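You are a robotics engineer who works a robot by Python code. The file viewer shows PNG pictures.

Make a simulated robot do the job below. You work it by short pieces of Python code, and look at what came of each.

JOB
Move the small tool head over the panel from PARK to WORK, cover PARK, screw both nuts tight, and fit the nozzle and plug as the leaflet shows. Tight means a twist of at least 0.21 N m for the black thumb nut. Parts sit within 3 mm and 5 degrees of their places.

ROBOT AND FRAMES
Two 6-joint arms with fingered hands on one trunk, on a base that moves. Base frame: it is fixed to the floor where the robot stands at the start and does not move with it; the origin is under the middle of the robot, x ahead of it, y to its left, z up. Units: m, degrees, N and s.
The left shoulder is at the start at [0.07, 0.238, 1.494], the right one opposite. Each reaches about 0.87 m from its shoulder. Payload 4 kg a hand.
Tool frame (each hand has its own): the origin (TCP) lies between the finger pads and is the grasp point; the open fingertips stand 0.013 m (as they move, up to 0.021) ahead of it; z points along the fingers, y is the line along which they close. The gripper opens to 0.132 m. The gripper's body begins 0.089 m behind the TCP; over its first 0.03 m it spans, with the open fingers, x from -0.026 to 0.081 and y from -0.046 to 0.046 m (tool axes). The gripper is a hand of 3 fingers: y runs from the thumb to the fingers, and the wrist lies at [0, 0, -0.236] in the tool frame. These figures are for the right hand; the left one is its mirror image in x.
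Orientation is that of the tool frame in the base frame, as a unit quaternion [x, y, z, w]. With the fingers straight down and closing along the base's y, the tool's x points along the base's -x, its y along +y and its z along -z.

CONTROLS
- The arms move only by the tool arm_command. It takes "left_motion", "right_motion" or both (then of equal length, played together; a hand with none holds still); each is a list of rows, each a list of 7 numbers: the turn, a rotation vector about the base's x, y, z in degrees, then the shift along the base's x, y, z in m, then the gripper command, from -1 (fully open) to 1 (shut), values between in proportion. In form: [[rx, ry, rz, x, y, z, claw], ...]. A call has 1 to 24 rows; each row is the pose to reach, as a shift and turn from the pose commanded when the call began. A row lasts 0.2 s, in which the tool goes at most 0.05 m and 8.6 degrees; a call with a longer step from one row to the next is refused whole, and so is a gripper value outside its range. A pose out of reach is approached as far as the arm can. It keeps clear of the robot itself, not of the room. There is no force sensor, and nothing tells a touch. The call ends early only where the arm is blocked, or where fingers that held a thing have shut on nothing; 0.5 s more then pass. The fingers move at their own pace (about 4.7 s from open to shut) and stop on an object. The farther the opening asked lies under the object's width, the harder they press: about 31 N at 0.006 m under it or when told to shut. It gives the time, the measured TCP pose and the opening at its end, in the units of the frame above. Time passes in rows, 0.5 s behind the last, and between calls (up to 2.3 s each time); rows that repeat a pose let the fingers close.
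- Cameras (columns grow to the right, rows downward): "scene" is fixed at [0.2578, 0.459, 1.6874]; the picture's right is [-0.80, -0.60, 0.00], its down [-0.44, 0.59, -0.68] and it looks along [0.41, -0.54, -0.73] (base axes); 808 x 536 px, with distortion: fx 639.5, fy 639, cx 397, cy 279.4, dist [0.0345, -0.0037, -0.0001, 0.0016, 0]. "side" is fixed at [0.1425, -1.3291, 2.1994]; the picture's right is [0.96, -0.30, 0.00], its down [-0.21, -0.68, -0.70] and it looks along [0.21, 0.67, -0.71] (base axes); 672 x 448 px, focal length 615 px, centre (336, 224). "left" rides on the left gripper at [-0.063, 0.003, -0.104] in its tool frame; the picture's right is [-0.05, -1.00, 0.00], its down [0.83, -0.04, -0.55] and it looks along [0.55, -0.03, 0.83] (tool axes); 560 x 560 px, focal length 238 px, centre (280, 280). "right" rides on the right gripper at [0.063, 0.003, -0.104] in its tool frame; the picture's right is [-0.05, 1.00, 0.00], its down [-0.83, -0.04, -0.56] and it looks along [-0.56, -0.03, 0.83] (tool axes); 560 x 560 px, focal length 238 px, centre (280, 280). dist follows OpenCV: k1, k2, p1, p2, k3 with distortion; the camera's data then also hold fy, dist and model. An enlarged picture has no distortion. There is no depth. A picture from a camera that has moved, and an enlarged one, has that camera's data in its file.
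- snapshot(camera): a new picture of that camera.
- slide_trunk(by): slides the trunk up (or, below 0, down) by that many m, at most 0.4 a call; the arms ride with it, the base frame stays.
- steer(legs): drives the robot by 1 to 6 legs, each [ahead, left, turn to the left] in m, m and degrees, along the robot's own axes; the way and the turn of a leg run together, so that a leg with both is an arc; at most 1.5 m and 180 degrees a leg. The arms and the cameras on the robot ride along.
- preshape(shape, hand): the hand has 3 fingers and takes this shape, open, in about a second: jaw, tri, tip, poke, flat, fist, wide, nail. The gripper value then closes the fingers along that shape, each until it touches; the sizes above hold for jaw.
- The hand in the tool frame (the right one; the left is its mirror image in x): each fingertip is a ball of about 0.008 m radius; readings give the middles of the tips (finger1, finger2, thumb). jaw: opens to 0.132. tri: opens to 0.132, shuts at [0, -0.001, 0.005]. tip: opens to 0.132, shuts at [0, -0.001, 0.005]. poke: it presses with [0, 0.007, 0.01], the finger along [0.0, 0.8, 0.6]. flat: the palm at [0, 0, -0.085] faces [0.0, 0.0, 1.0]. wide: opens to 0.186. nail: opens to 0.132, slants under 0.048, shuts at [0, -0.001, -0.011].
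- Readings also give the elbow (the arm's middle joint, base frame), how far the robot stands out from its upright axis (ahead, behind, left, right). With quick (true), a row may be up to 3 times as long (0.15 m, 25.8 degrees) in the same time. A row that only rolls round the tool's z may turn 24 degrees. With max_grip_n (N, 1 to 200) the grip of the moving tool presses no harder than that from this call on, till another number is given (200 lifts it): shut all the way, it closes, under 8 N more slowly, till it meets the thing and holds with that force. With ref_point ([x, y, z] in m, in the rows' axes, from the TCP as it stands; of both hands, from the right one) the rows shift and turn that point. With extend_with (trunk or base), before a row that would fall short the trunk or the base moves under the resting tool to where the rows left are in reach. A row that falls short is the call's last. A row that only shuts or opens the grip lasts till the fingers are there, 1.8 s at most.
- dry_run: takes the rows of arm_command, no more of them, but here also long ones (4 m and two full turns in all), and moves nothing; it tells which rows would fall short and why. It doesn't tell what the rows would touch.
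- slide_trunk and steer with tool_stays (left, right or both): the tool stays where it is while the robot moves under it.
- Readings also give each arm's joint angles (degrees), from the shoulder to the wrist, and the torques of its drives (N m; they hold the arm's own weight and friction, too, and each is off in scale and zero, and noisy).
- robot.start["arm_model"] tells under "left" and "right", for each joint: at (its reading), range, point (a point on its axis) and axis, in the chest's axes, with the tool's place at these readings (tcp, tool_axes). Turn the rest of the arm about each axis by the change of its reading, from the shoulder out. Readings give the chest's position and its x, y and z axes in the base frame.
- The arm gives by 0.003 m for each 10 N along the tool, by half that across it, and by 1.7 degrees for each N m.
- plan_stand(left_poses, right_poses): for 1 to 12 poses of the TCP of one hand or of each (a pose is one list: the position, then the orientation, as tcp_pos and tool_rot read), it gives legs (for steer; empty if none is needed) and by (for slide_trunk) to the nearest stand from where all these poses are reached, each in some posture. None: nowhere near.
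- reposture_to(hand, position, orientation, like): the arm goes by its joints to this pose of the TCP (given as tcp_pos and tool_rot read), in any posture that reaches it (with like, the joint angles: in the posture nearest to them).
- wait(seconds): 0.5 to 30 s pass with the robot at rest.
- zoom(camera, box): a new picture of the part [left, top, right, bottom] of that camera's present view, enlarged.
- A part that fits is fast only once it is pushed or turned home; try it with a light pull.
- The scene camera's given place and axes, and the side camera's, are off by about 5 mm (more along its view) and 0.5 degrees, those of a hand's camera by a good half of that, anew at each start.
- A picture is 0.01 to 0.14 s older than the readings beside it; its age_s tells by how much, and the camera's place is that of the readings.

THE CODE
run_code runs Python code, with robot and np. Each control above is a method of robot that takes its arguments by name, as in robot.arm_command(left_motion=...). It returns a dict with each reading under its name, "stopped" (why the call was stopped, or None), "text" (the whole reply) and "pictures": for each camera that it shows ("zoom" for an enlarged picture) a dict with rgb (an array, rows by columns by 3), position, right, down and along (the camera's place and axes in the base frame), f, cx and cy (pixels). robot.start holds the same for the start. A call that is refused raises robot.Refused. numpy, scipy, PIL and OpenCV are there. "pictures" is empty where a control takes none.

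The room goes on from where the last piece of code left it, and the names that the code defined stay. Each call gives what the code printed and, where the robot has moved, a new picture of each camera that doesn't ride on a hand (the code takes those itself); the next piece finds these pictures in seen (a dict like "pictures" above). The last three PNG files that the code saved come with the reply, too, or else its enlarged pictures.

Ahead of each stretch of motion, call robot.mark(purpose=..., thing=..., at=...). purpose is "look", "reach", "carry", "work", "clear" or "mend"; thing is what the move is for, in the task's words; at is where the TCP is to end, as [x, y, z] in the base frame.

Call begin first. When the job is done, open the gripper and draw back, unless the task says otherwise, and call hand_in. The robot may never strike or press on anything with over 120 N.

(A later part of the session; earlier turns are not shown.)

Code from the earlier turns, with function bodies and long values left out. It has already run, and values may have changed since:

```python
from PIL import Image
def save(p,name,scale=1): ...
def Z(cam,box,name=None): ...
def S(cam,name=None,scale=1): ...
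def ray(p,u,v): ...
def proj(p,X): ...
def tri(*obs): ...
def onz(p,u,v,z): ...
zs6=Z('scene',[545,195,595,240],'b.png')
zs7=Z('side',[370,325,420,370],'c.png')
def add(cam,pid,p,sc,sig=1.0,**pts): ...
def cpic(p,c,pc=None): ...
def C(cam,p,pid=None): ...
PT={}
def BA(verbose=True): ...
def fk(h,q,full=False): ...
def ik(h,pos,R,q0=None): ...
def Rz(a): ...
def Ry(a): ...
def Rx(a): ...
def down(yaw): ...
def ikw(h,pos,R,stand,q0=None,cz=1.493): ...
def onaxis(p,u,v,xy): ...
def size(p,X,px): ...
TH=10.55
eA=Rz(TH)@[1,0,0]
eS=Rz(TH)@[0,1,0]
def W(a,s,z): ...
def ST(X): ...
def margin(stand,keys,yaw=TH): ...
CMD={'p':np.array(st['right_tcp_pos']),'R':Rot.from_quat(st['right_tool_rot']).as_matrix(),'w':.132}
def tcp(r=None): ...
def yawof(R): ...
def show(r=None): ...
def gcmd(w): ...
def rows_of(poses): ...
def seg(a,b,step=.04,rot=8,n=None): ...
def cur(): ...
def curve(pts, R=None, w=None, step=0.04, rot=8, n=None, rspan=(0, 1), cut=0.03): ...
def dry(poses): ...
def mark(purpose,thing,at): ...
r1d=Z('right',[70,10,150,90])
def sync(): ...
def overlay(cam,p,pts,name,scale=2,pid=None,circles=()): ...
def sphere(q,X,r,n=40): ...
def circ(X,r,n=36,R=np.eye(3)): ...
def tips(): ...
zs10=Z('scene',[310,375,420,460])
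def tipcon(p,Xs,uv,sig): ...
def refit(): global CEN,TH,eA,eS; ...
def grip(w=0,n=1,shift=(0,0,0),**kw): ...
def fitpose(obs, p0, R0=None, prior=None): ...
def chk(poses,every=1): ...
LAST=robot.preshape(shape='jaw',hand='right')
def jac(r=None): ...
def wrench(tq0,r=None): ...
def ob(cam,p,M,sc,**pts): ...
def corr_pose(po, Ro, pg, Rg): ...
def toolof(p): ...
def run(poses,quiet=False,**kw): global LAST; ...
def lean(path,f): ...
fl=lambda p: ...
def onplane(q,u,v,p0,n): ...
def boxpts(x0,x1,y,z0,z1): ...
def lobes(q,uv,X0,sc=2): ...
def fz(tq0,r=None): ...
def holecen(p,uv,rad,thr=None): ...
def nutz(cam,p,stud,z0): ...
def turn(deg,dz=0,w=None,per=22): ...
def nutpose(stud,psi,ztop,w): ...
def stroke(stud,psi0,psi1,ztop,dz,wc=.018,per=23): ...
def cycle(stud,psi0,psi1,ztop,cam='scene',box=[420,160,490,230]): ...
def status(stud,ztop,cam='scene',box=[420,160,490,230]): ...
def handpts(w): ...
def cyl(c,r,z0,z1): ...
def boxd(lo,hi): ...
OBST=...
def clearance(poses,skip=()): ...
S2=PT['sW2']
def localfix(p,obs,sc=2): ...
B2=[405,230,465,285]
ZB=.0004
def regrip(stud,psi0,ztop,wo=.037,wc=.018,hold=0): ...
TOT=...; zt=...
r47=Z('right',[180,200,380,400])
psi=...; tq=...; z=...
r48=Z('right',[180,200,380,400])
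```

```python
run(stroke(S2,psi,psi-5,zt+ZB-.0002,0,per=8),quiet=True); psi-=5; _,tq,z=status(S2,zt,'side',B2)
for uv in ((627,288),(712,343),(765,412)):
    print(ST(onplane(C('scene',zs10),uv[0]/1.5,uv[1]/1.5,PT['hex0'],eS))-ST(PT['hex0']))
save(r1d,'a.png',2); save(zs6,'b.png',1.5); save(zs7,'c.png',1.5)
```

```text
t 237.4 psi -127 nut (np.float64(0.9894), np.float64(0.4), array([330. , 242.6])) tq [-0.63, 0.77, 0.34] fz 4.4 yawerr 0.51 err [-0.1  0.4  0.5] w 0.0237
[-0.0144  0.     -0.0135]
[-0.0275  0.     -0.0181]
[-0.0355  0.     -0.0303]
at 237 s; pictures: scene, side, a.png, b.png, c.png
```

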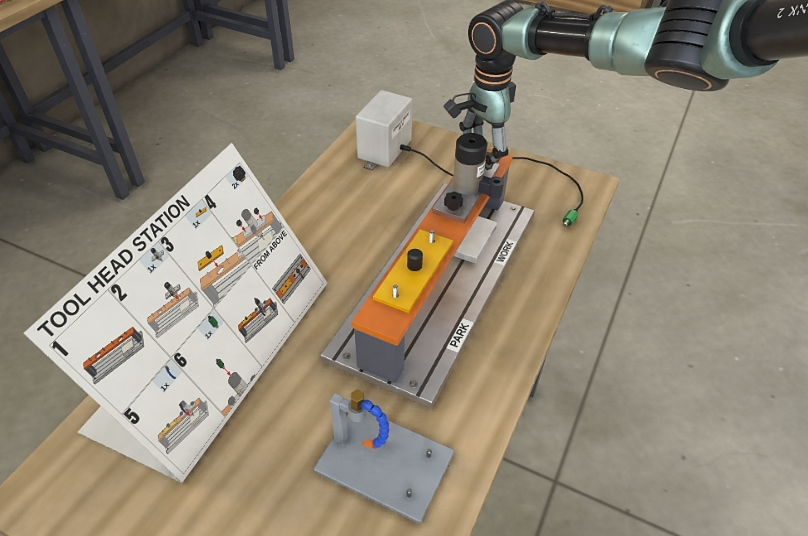

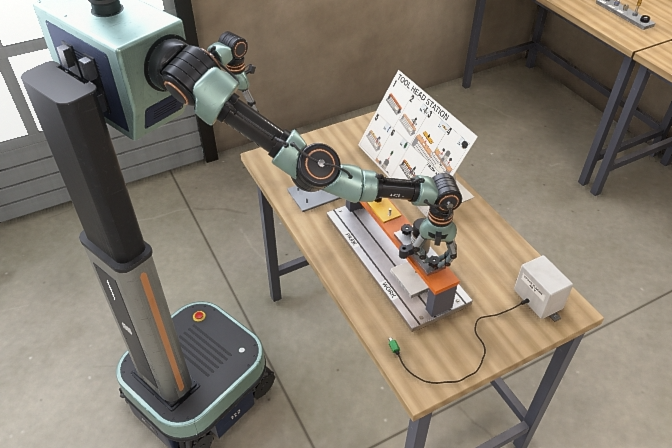

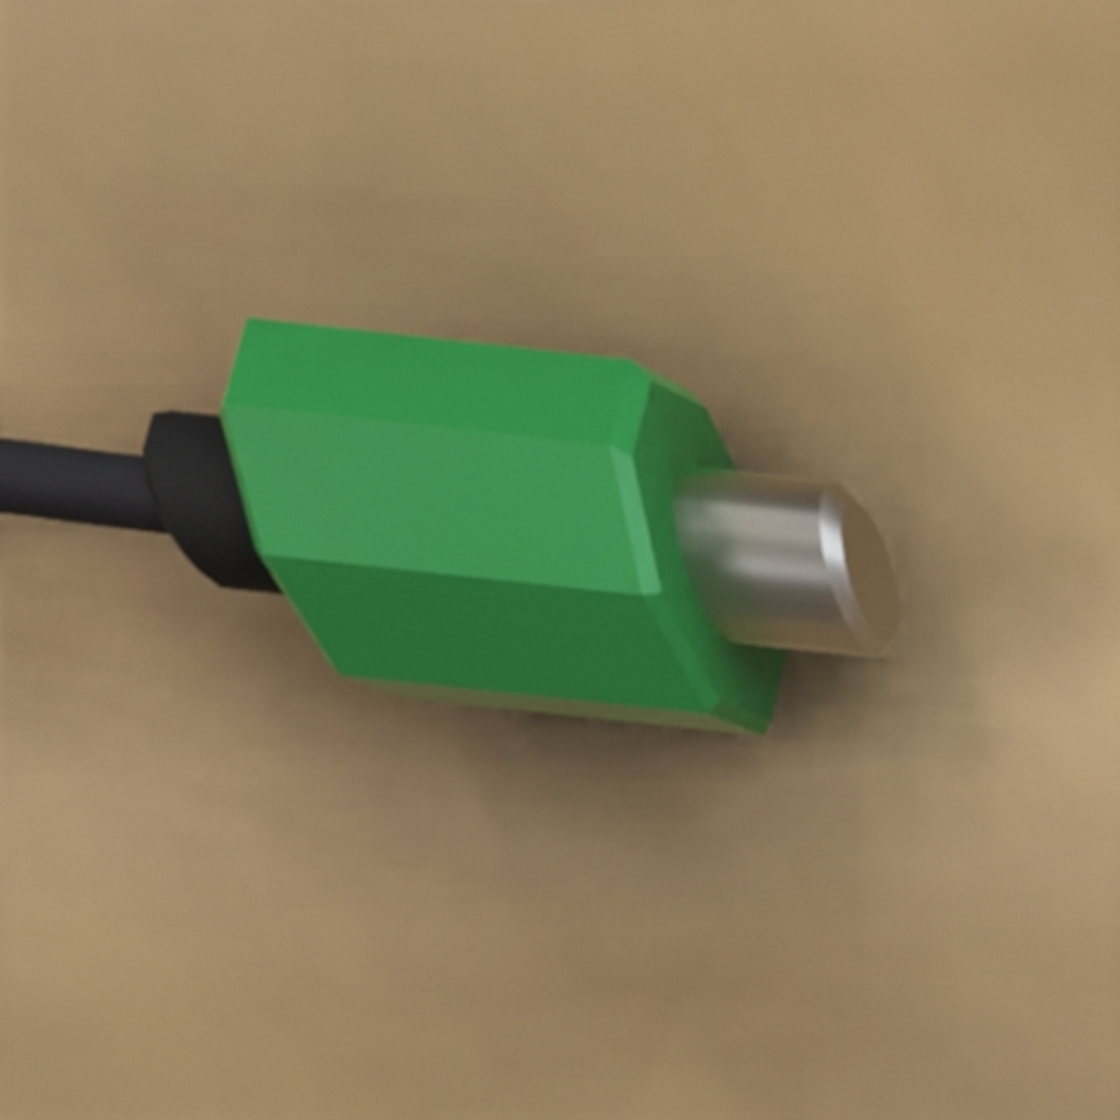

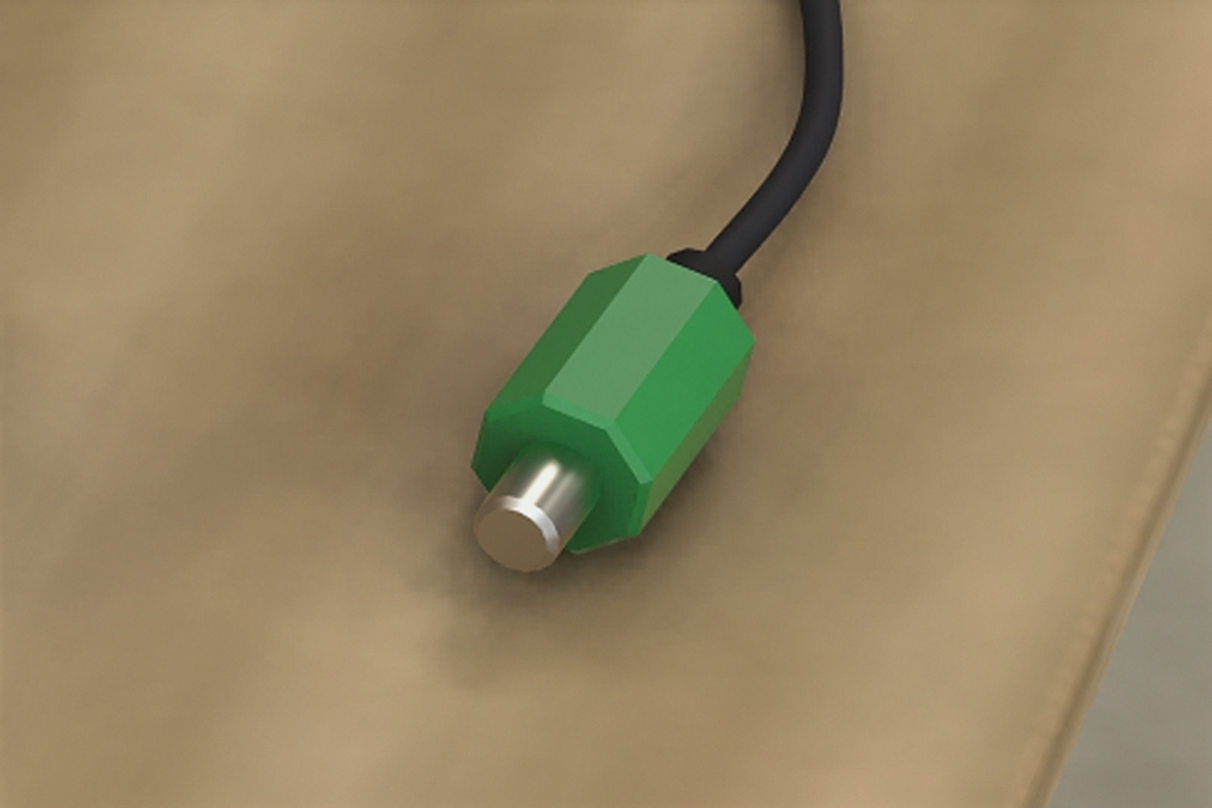

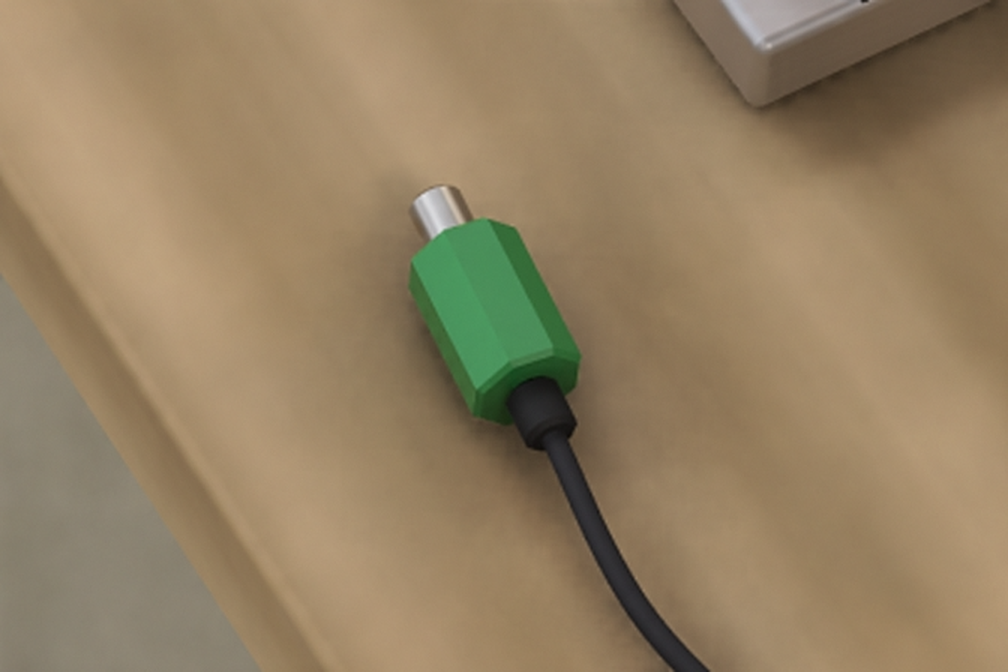

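```python
r49=Z('right',[180,200,380,400])
a=Image.fromarray(r48['rgb']).crop((160,70,420,310)).resize((780,720),Image.LANCZOS); b=Image.fromarray(r49['rgb']).crop((160,70,420,310)).resize((780,720),Image.LANCZOS)
im=Image.new('RGB',(1560,720)); im.paste(a,(0,0)); im.paste(b,(780,0)); im.save('a.png')
qa,qb,qc=C('right',r1d,'R1'),C('scene',zs6),C('side',zs7)
PP={}
for n,ua,ub,uc in (('rearF',(230,403),(717,280),(511,358)),('rearB',(267,555),(648,254),(553,344)),('frontF',(609,446),(616,419),(448,231)),('frontB',(639,594),(545,390),(487,219))):
    X,e=tri((qa,ua[0]/2,ua[1]/2),(qb,ub[0]/1.5,ub[1]/1.5),(qc,uc[0]/1.5,uc[1]/1.5)); PP[n]=X; print(n,ST(X),e)
X,e=tri((qa,870/2,574/2),(qb,514/1.5,541/1.5)); PP['tip']=X; print('tip',ST(X),e)
X,e=tri((qa,249/2,319/2),(qb,755/1.5,341/1.5),(qc,476/1.5,391/1.5)); print('side edge',ST(X),e)
```

```text
rearF [-0.1728 -0.2832  0.8409] [0.4383 0.2799 0.4483]
rearB [-0.1647 -0.2843  0.8408] [0.1548 0.1988 0.2434]
frontF [-0.1691 -0.2559  0.8408] [0.3347 0.3982 0.605 ]
frontB [-0.1612 -0.2571  0.8407] [0.1177 0.0899 0.054 ]
tip [-0.1636 -0.2436  0.8304] [0.1594 0.1594]
side edge [-0.1788 -0.2829  0.8345] [0.1888 0.1311 0.1082]
at 237 s; pictures: a.png
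```

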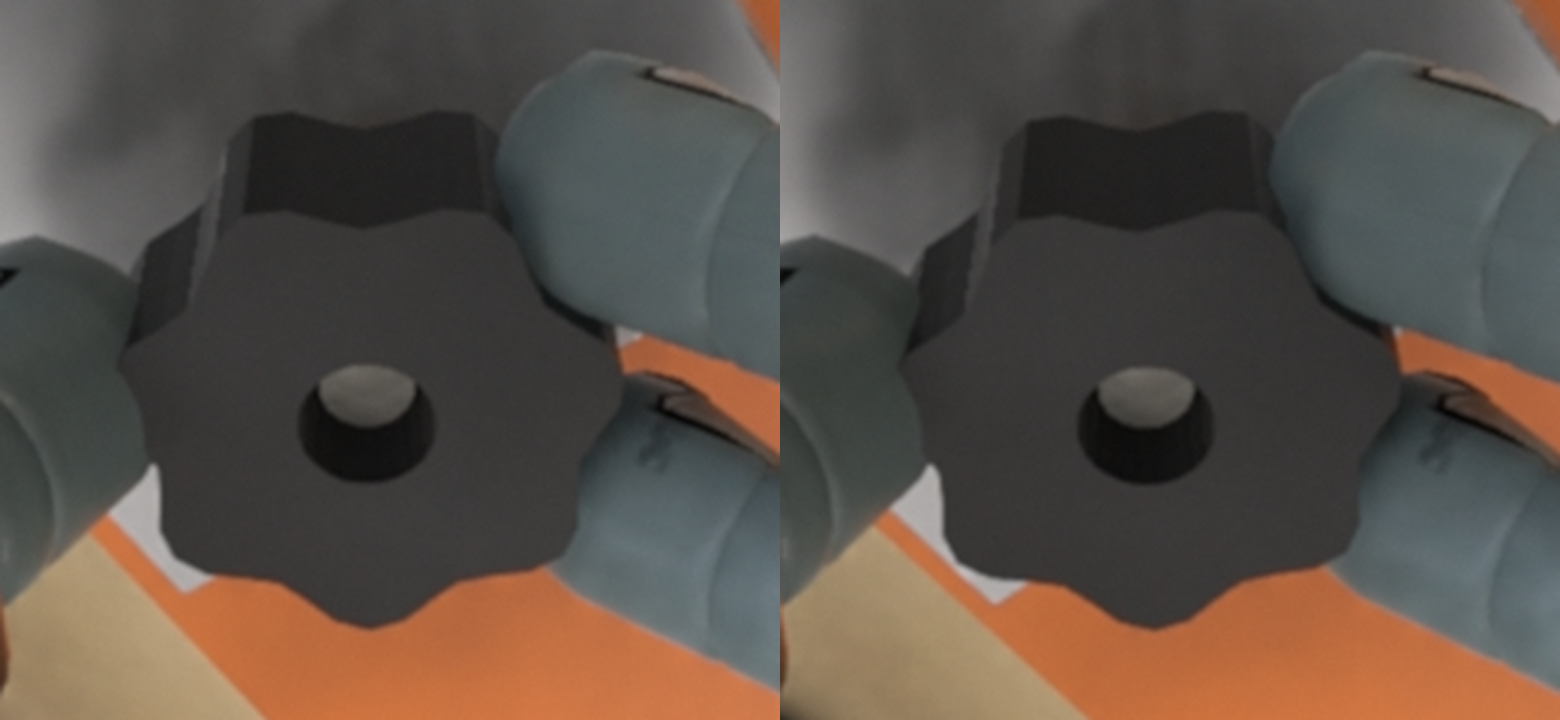

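```python
run(stroke(S2,psi,psi-5,zt+ZB-.0002,0,per=8),quiet=True); psi-=5; _,tq,z=status(S2,zt,'side',B2)
r50=Z('right',[180,200,380,400])
a=Image.fromarray(r49['rgb']).crop((160,70,420,310)).resize((520,480),Image.LANCZOS); b=Image.fromarray(r50['rgb']).crop((160,70,420,310)).resize((520,480),Image.LANCZOS)
im=Image.new('RGB',(1040,480)); im.paste(a,(0,0)); im.paste(b,(520,0)); im.save('a.png'); y50=z
OBST['nut2']=cyl(S2,.0163,.9,.99)
p,R,_=cur()
NZ=PT['hex0']-.0092*eA; NZ[2]=PT['hex0'][2]-.0135+.0042
CMD['w']=.037
path=curve([p+[0,0,.03]-.002*eS,W(0,-.187,1.105),W(-.01,-.03,1.10),W(-.046,.33,1.02),NZ+[0,0,.035]],down(TH),.037,cut=.035,rspan=(.17,.97),step=.045)
print(len(path)); clearance(path); dry(path); CMD['w']=.018
```

```text
t 238.1 psi -132 nut (np.float64(0.9894), np.float64(0.4), array([330. , 242.6])) tq [-1.09, 0.21, 0.26] fz 2.8 yawerr 0.32 err [ 0.8  0.9 -0.4] w 0.0234
26
{'head': (11.5, 0), 'beam': (9.3, 0), 'hexb': (18.5, 25), 'nut2': (2.6, 0)}
every row is in reach
right fingertips at the last pose, as now bent (base frame): [[0.55, 0.114, 1.012], [0.573, 0.121, 1.011], [0.567, 0.081, 1.013]]
at 238 s; pictures: scene, side, a.png
```

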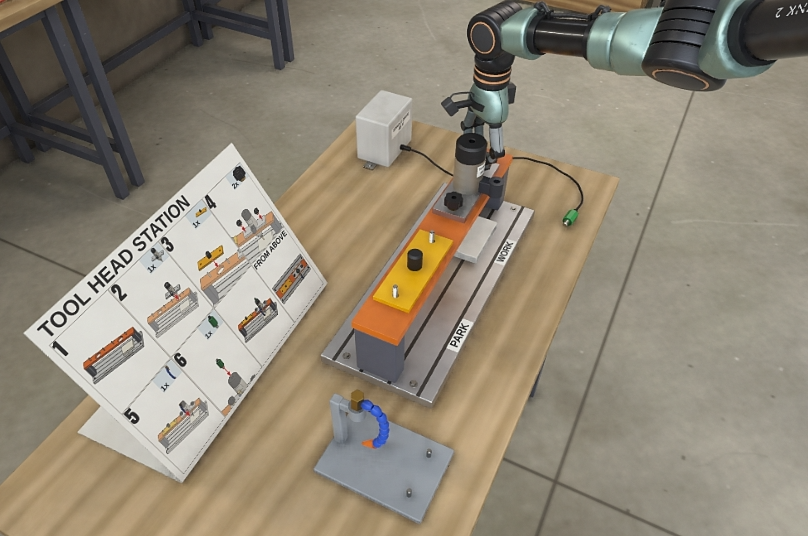

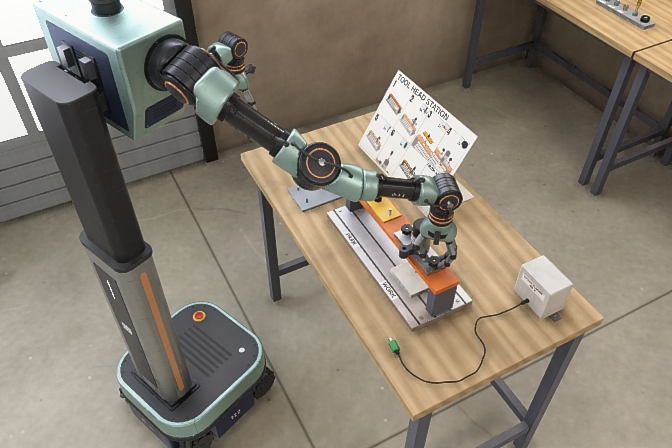

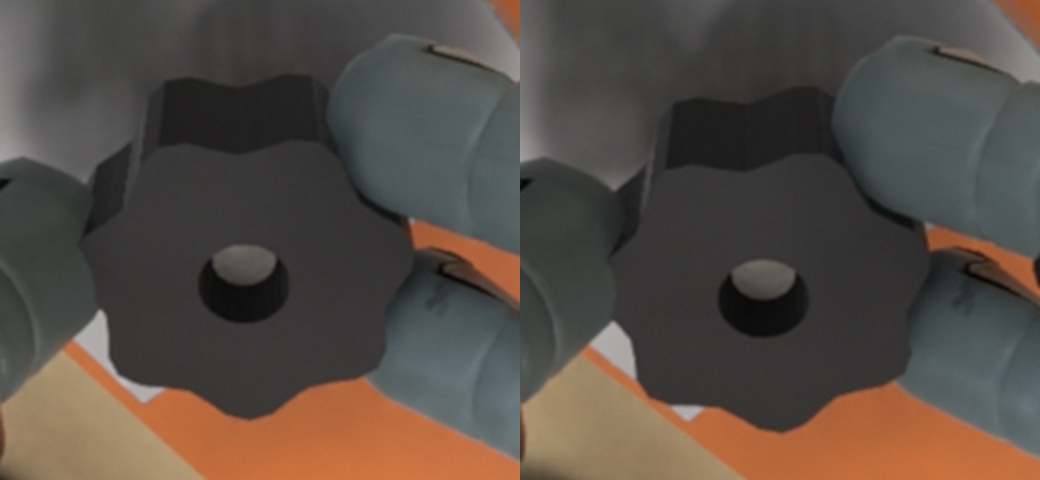

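```python
mark('work','second nut',nutpose(S2,-125,zt+ZB,0)[0])
run(regrip(S2,-114,zt+ZB,wc=.015,hold=2),quiet=True); status(S2,zt,'side',B2)
r51=Z('right',[180,200,380,400])
psi=-114
run(stroke(S2,psi,psi-8,zt+ZB,0,wc=.015,per=4),quiet=True); psi-=8; _,tq,z=status(S2,zt,'side',B2)
r52=Z('right',[180,200,380,400])
def pair(ps,box,sc,name):
    ims=[Image.fromarray(p['rgb']).crop(box) for p in ps]; w,h=int(ims[0].width*sc),int(ims[0].height*sc)
    im=Image.new('RGB',(w*len(ps),h))
    for i,a in enumerate(ims): im.paste(a.resize((w,h),Image.LANCZOS),(i*w,0))
    im.save(name)
pair([r51,r52],(160,70,420,310),2,'a.png'); pair([y50,z],(265,185,395,315),4,'b.png')
```

```text
t 241.6 psi -114 nut (np.float64(0.9894), np.float64(0.4), array([330. , 242.6])) tq [0.18, 0.16, 0.05] fz 4.0 yawerr -0.15 err [-0.9  0.6 -0.5] w 0.0244
t 242.3 psi -122 nut (np.float64(0.9894), np.float64(0.4), array([330. , 242.5])) tq [0.03, 0.57, 0.35] fz 5.0 yawerr 0.88 err [-0.7  0.8 -0.4] w 0.0243
at 242 s; pictures: scene, side, a.png, b.png
```

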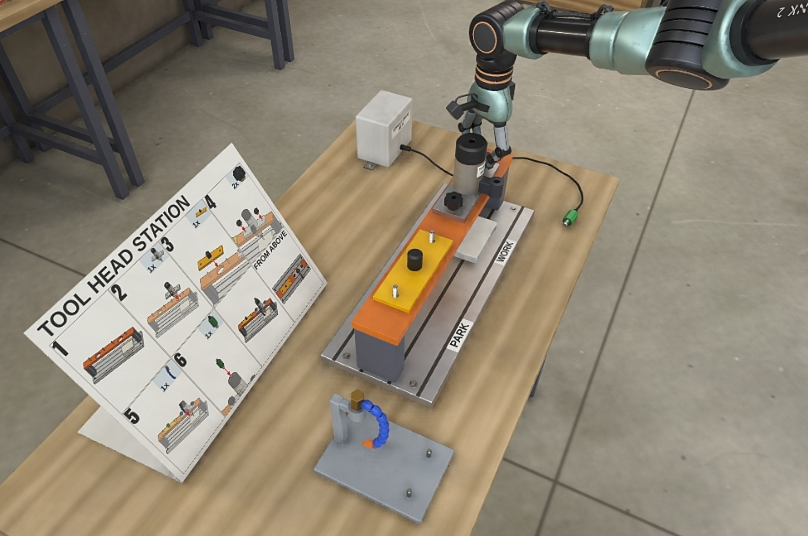

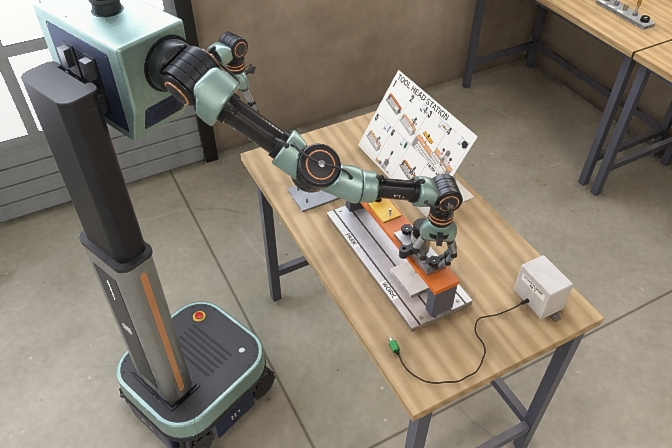

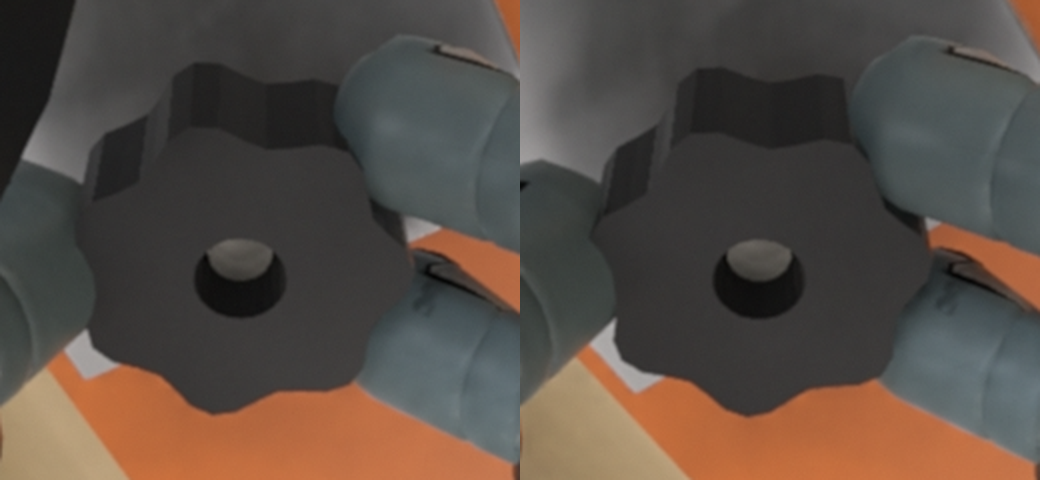

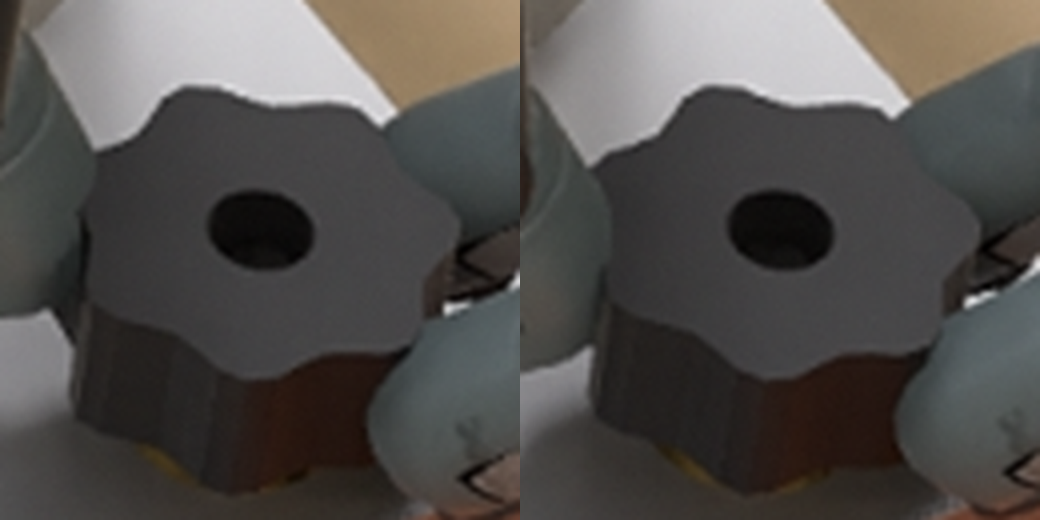

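```python
p,R,_=cur()
mark('clear','second nut',p+[0,0,.11]); run([(p,R,.037)],quiet=True)
y53=Z('side',B2)
mark('reach','nozzle',NZ)
path=curve([p+[0,0,.03]-.002*eS,W(0,-.187,1.105),W(-.01,-.03,1.10),W(-.046,.33,1.02),NZ+[0,0,.035]],down(TH),.037,cut=.035,rspan=(.17,.97),step=.047,rot=8.4)
print(len(path)); clearance(path)
if len(path)>24:
    path=curve([p+[0,0,.03]-.002*eS,W(0,-.187,1.105),W(-.01,-.03,1.10),W(-.046,.33,1.02),NZ+[0,0,.035]],down(TH),.037,cut=.035,rspan=(.13,1),n=24); clearance(path)
run(path)
r54=Z('right',[160,130,400,370]); overlay('right',r54,[PT['hex0'],PT['tip0'],PT['pegA'],PT['pegB']],'a.png',2)
y54=Z('side',B2); pair([z,y53,y54],(265,185,395,315),3,'b.png')
z54=Z('scene',[420,115,520,225]); y54b=Z('side',[390,205,460,280],'c.png')
```

```text
23
{'head': (19.1, 0), 'beam': (10.0, 0), 'hexb': (18.5, 22), 'nut2': (2.6, 0)}
t 249.3 stop None tcp [0.5566 0.1256 1.    ] ST [-0.0493  0.3618  1.    ] yaw 10.44 err mm [-3.2  1.2  1.5] deg [ 0.24 -0.09 -0.06] w 0.0361
  q [22.0, -5.9, 0.0, 78.4, -5.5, -100.1, -66.6] tq [11.6, -1.44, 0.0, 5.47, 0.1, 0.05, 0.09] tips [[0.0123, 0.0264, 0.0061], [-0.0121, 0.0258, 0.0051], [-0.0004, -0.0273, 0.0041]]
at 249 s; pictures: scene, side, a.png, b.png, c.png
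```

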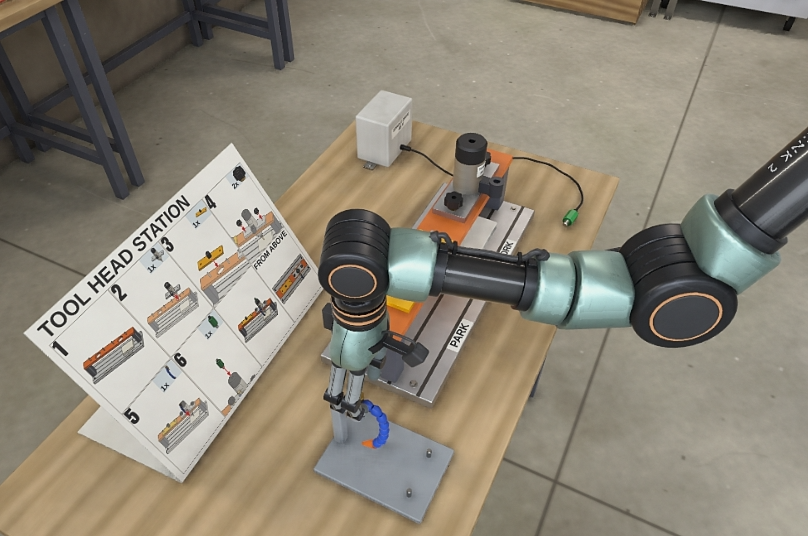

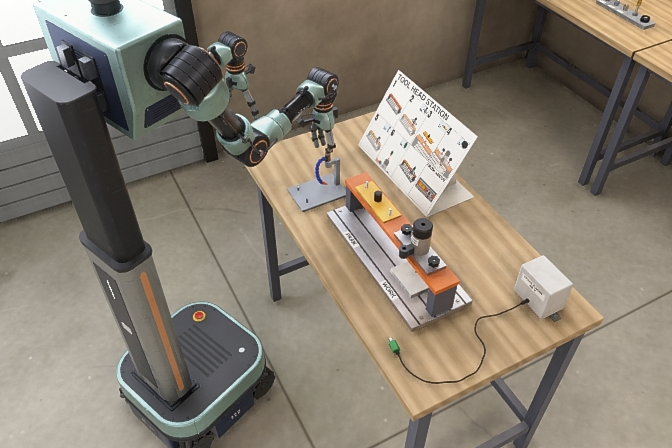

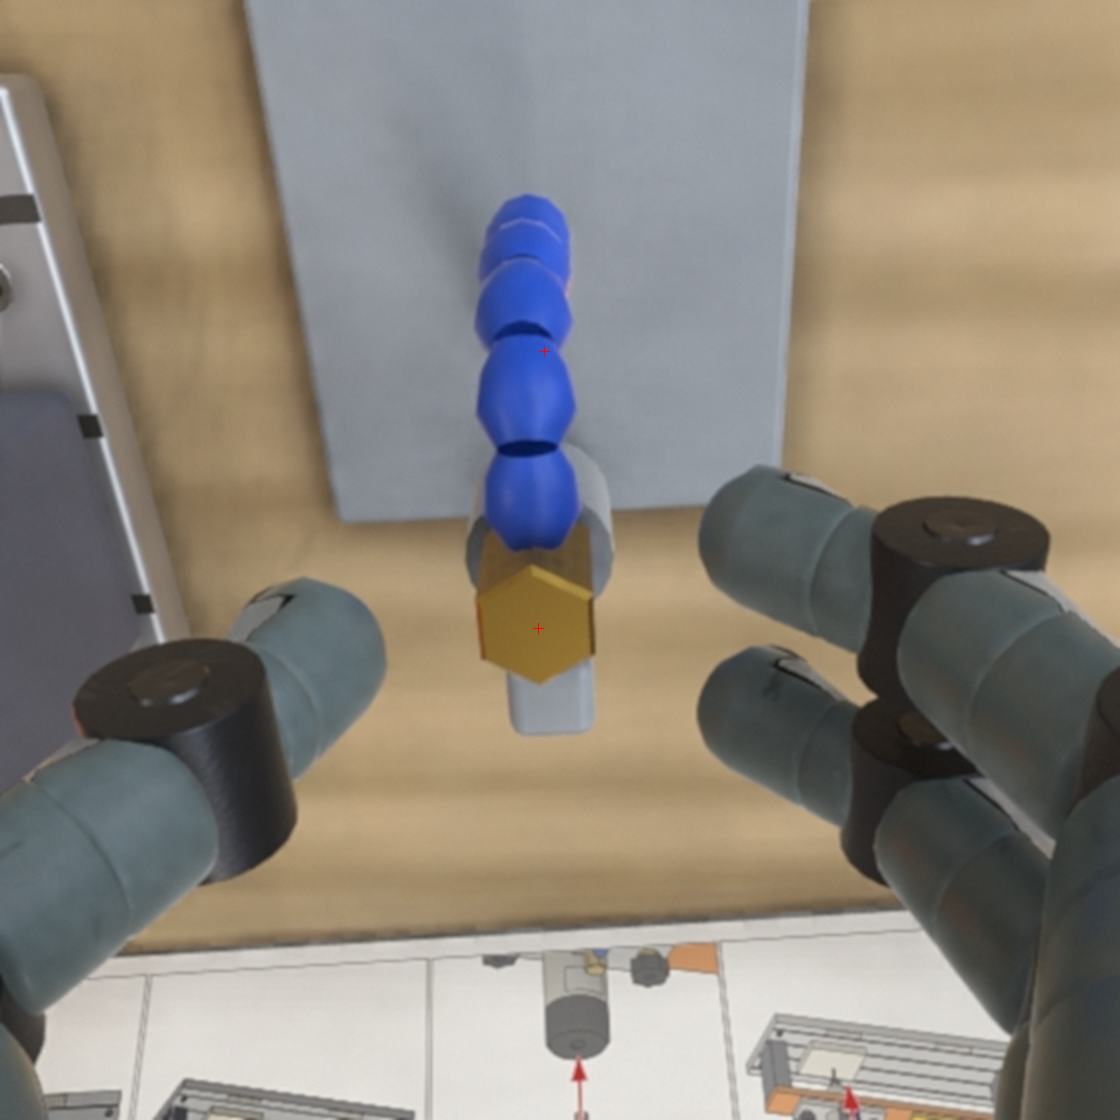

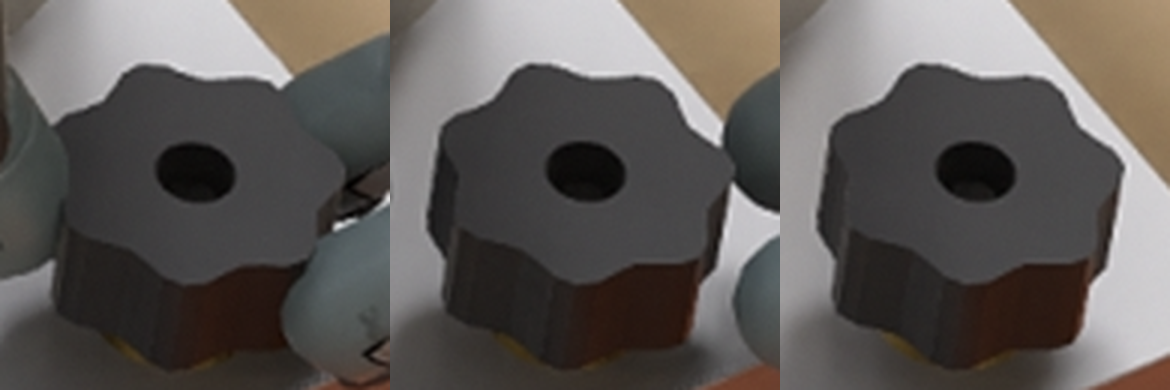

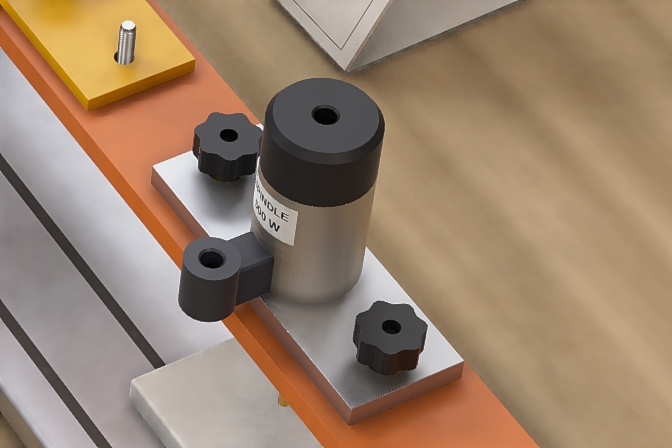

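```python
tg=NZ+np.array([.0012,-.0008,-.0008])
run(seg(cur(),(tg,down(TH),.026),n=5))
r55=Z('right',[180,190,380,390]); overlay('right',r55,[PT['hex0']],'a.png',2)
pt,Rt=tcp(); print(Rt.T@(PT['hex0']-pt))
y55=Z('side',[300,135,355,195],'b.png')
```

```text
t 251.5 stop None tcp [0.5601 0.1243 0.9639] ST [-0.0461  0.3599  0.9639] yaw 10.44 err mm [-0.9  0.7  1.2] deg [ 0.35 -0.08 -0.06] w 0.0245
  q [22.1, -5.0, 0.0, 71.8, -4.6, -93.6, -66.2] tq [11.51, -1.31, 0.28, 5.82, 0.16, -0.11, 0.01] tips [[0.0121, 0.0206, 0.0061], [-0.0124, 0.0211, 0.005], [0.0, -0.0218, 0.0042]]
[-0.009   0.0002 -0.0089]
at 252 s; pictures: scene, side, a.png, b.png
```

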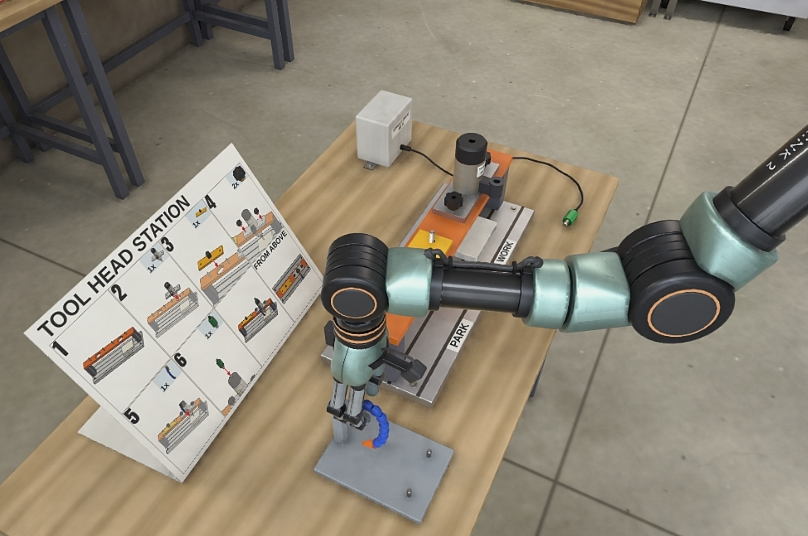

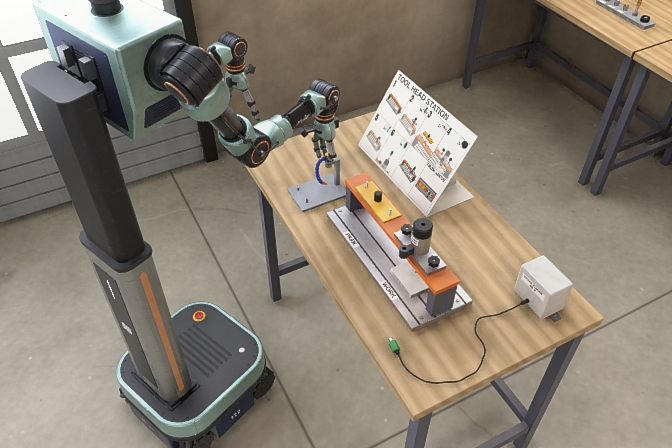

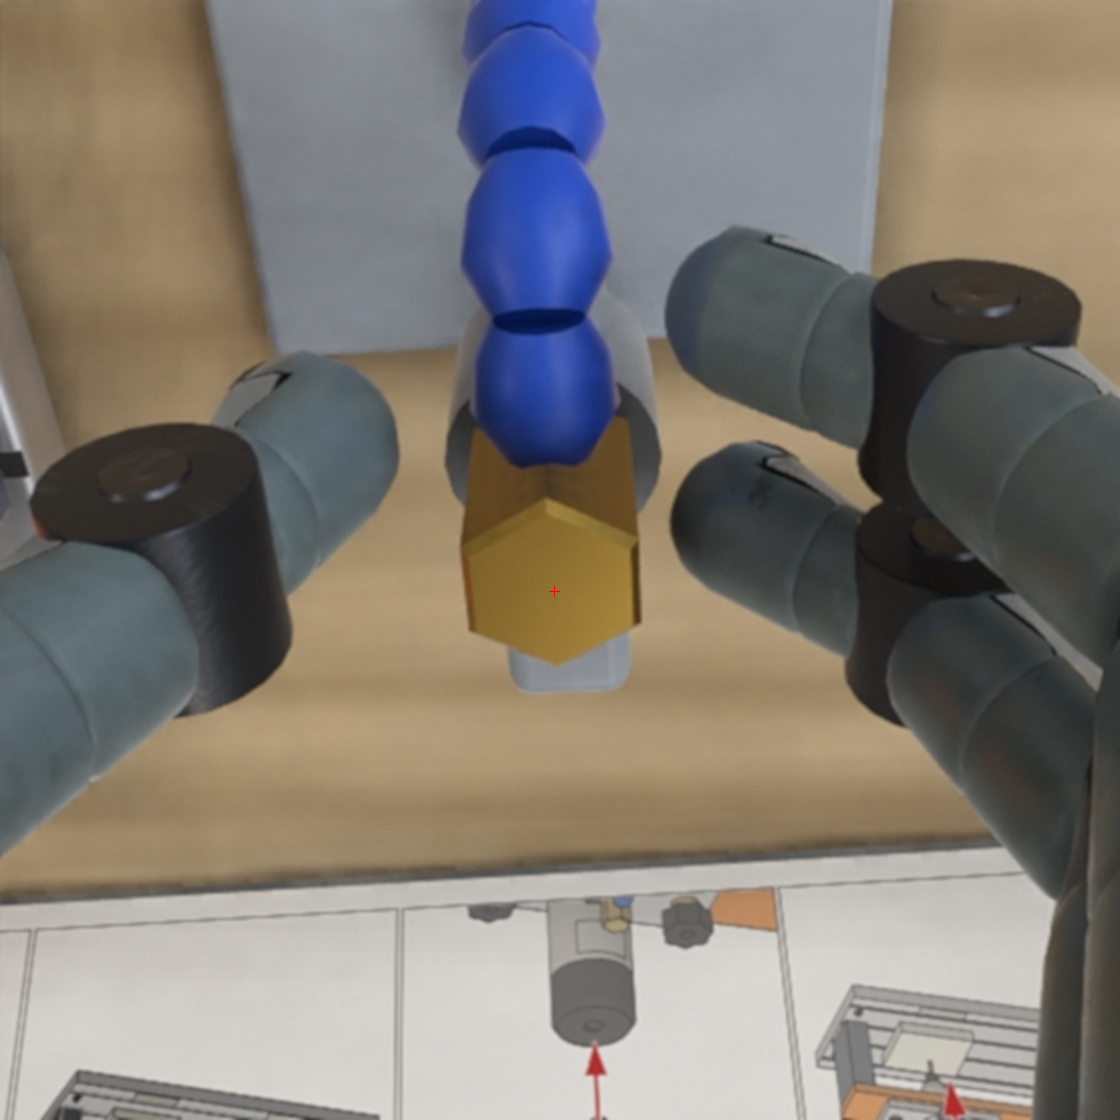

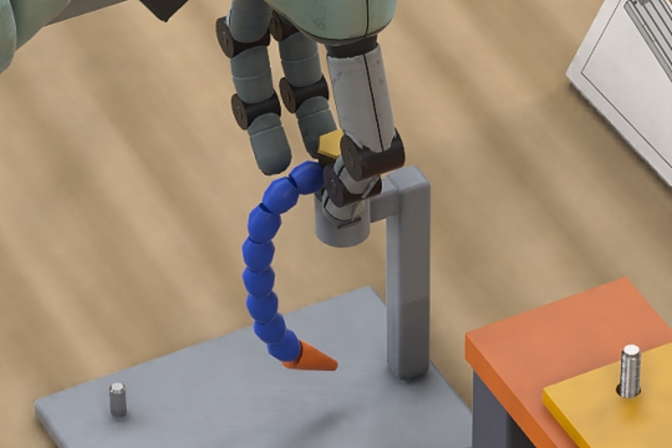

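```python
TQ0=LAST['right_joint torques']
grip(.003,3)
r56=Z('right',[180,190,380,390]); overlay('right',r56,[PT['hex0']],'a.png',2)
y56=Z('side',[300,135,355,195],'b.png'); print(wrench(TQ0))
```

```text
t 252.9 stop None tcp [0.5606 0.1239 0.9635] ST [-0.0457  0.3594  0.9635] yaw 10.44 err mm [-0.4  0.3  0.8] deg [ 0.24 -0.09 -0.06] w 0.0114
  q [22.1, -5.0, 0.0, 71.7, -4.6, -93.5, -66.1] tq [12.02, -2.1, 0.23, 5.74, 0.24, -0.09, 0.08] tips [[0.0113, 0.0121, 0.0056], [-0.0124, 0.015, 0.0046], [0.0006, -0.0119, 0.0029]]
[ 1.2781  2.4009 -0.2576 -0.4816  0.3178 -0.0714]
at 253 s; pictures: scene, side, a.png, b.png
```

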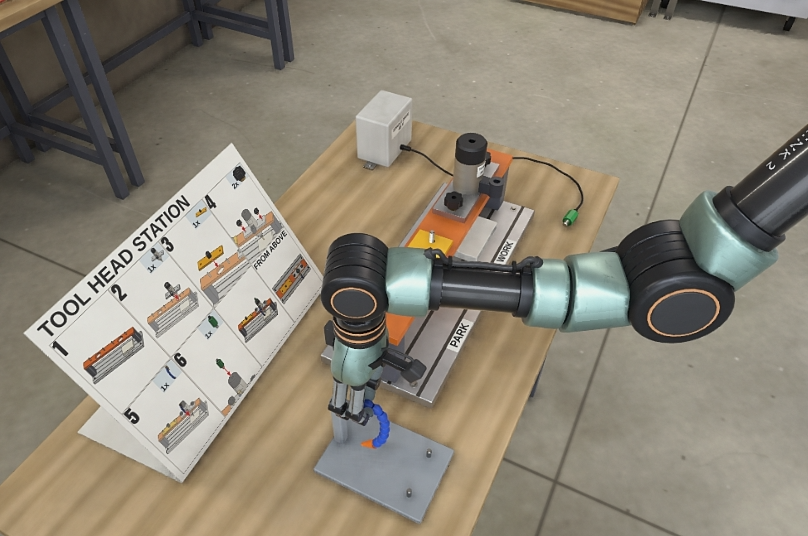

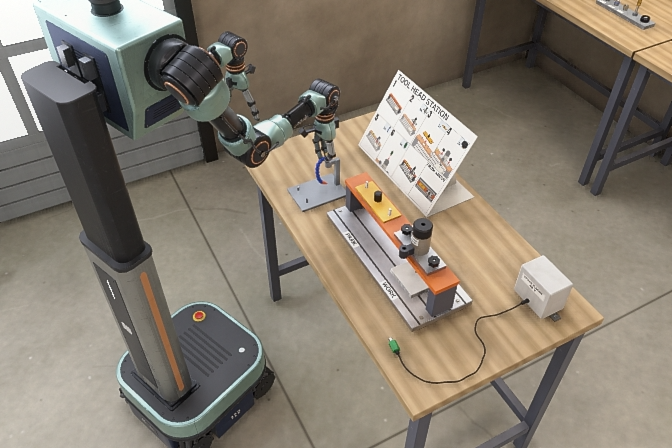

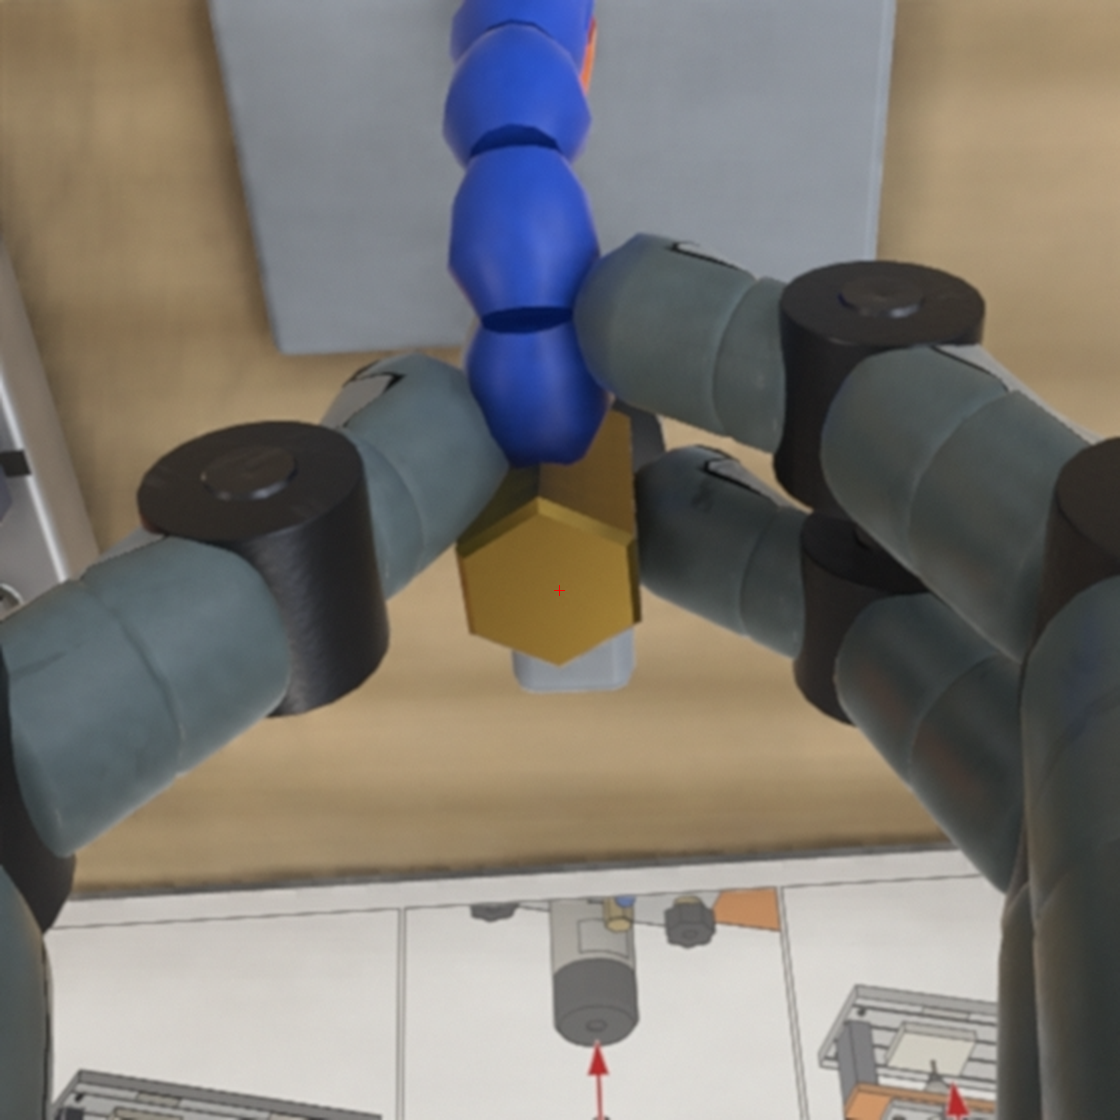

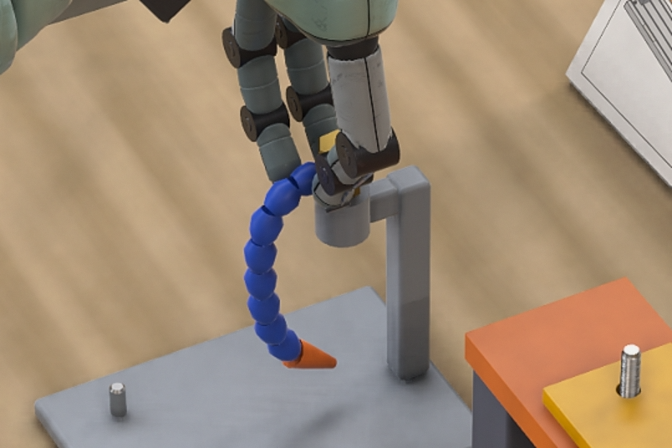

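```python
mark('carry','nozzle',W(-.06,-.11,1.013))
p,R,w=cur(); TQ0=LAST['right_joint torques']
path=[(p+[0,0,d],R,w) for d in (.002,.005,.010,.016,.023,.030,.035)]
dry(path); run(path); print(fz(TQ0))
r57=Z('right',[180,190,380,390]); save(r57,'a.png',2); r57b=Z('right',[180,90,380,290])
y57=Z('side',[300,128,355,188],'b.png'); z57=Z('scene',[315,360,410,455],'c.png'); save(y57,'b.png',1.5); save(z57,'c.png',1.5)
```

```text
every row is in reach
right fingertips at the last pose, as now bent (base frame): [[0.546, 0.133, 0.993], [0.569, 0.14, 0.993], [0.562, 0.112, 0.995]]
t 254.8 stop None tcp [0.5603 0.1244 0.9981] ST [-0.0459  0.3599  0.9981] yaw 10.44 err mm [-0.7  0.8  0.4] deg [ 0.24 -0.09 -0.06] w 0.0114
  q [22.2, -5.4, 0.0, 77.8, -5.0, -99.8, -66.6] tq [12.8, -1.67, 0.16, 5.9, 0.13, -0.16, 0.07] tips [[0.0113, 0.0121, 0.0056], [-0.0124, 0.015, 0.0046], [0.0006, -0.0119, 0.0029]]
1.3
at 255 s; pictures: scene, side, a.png, b.png, c.png
```

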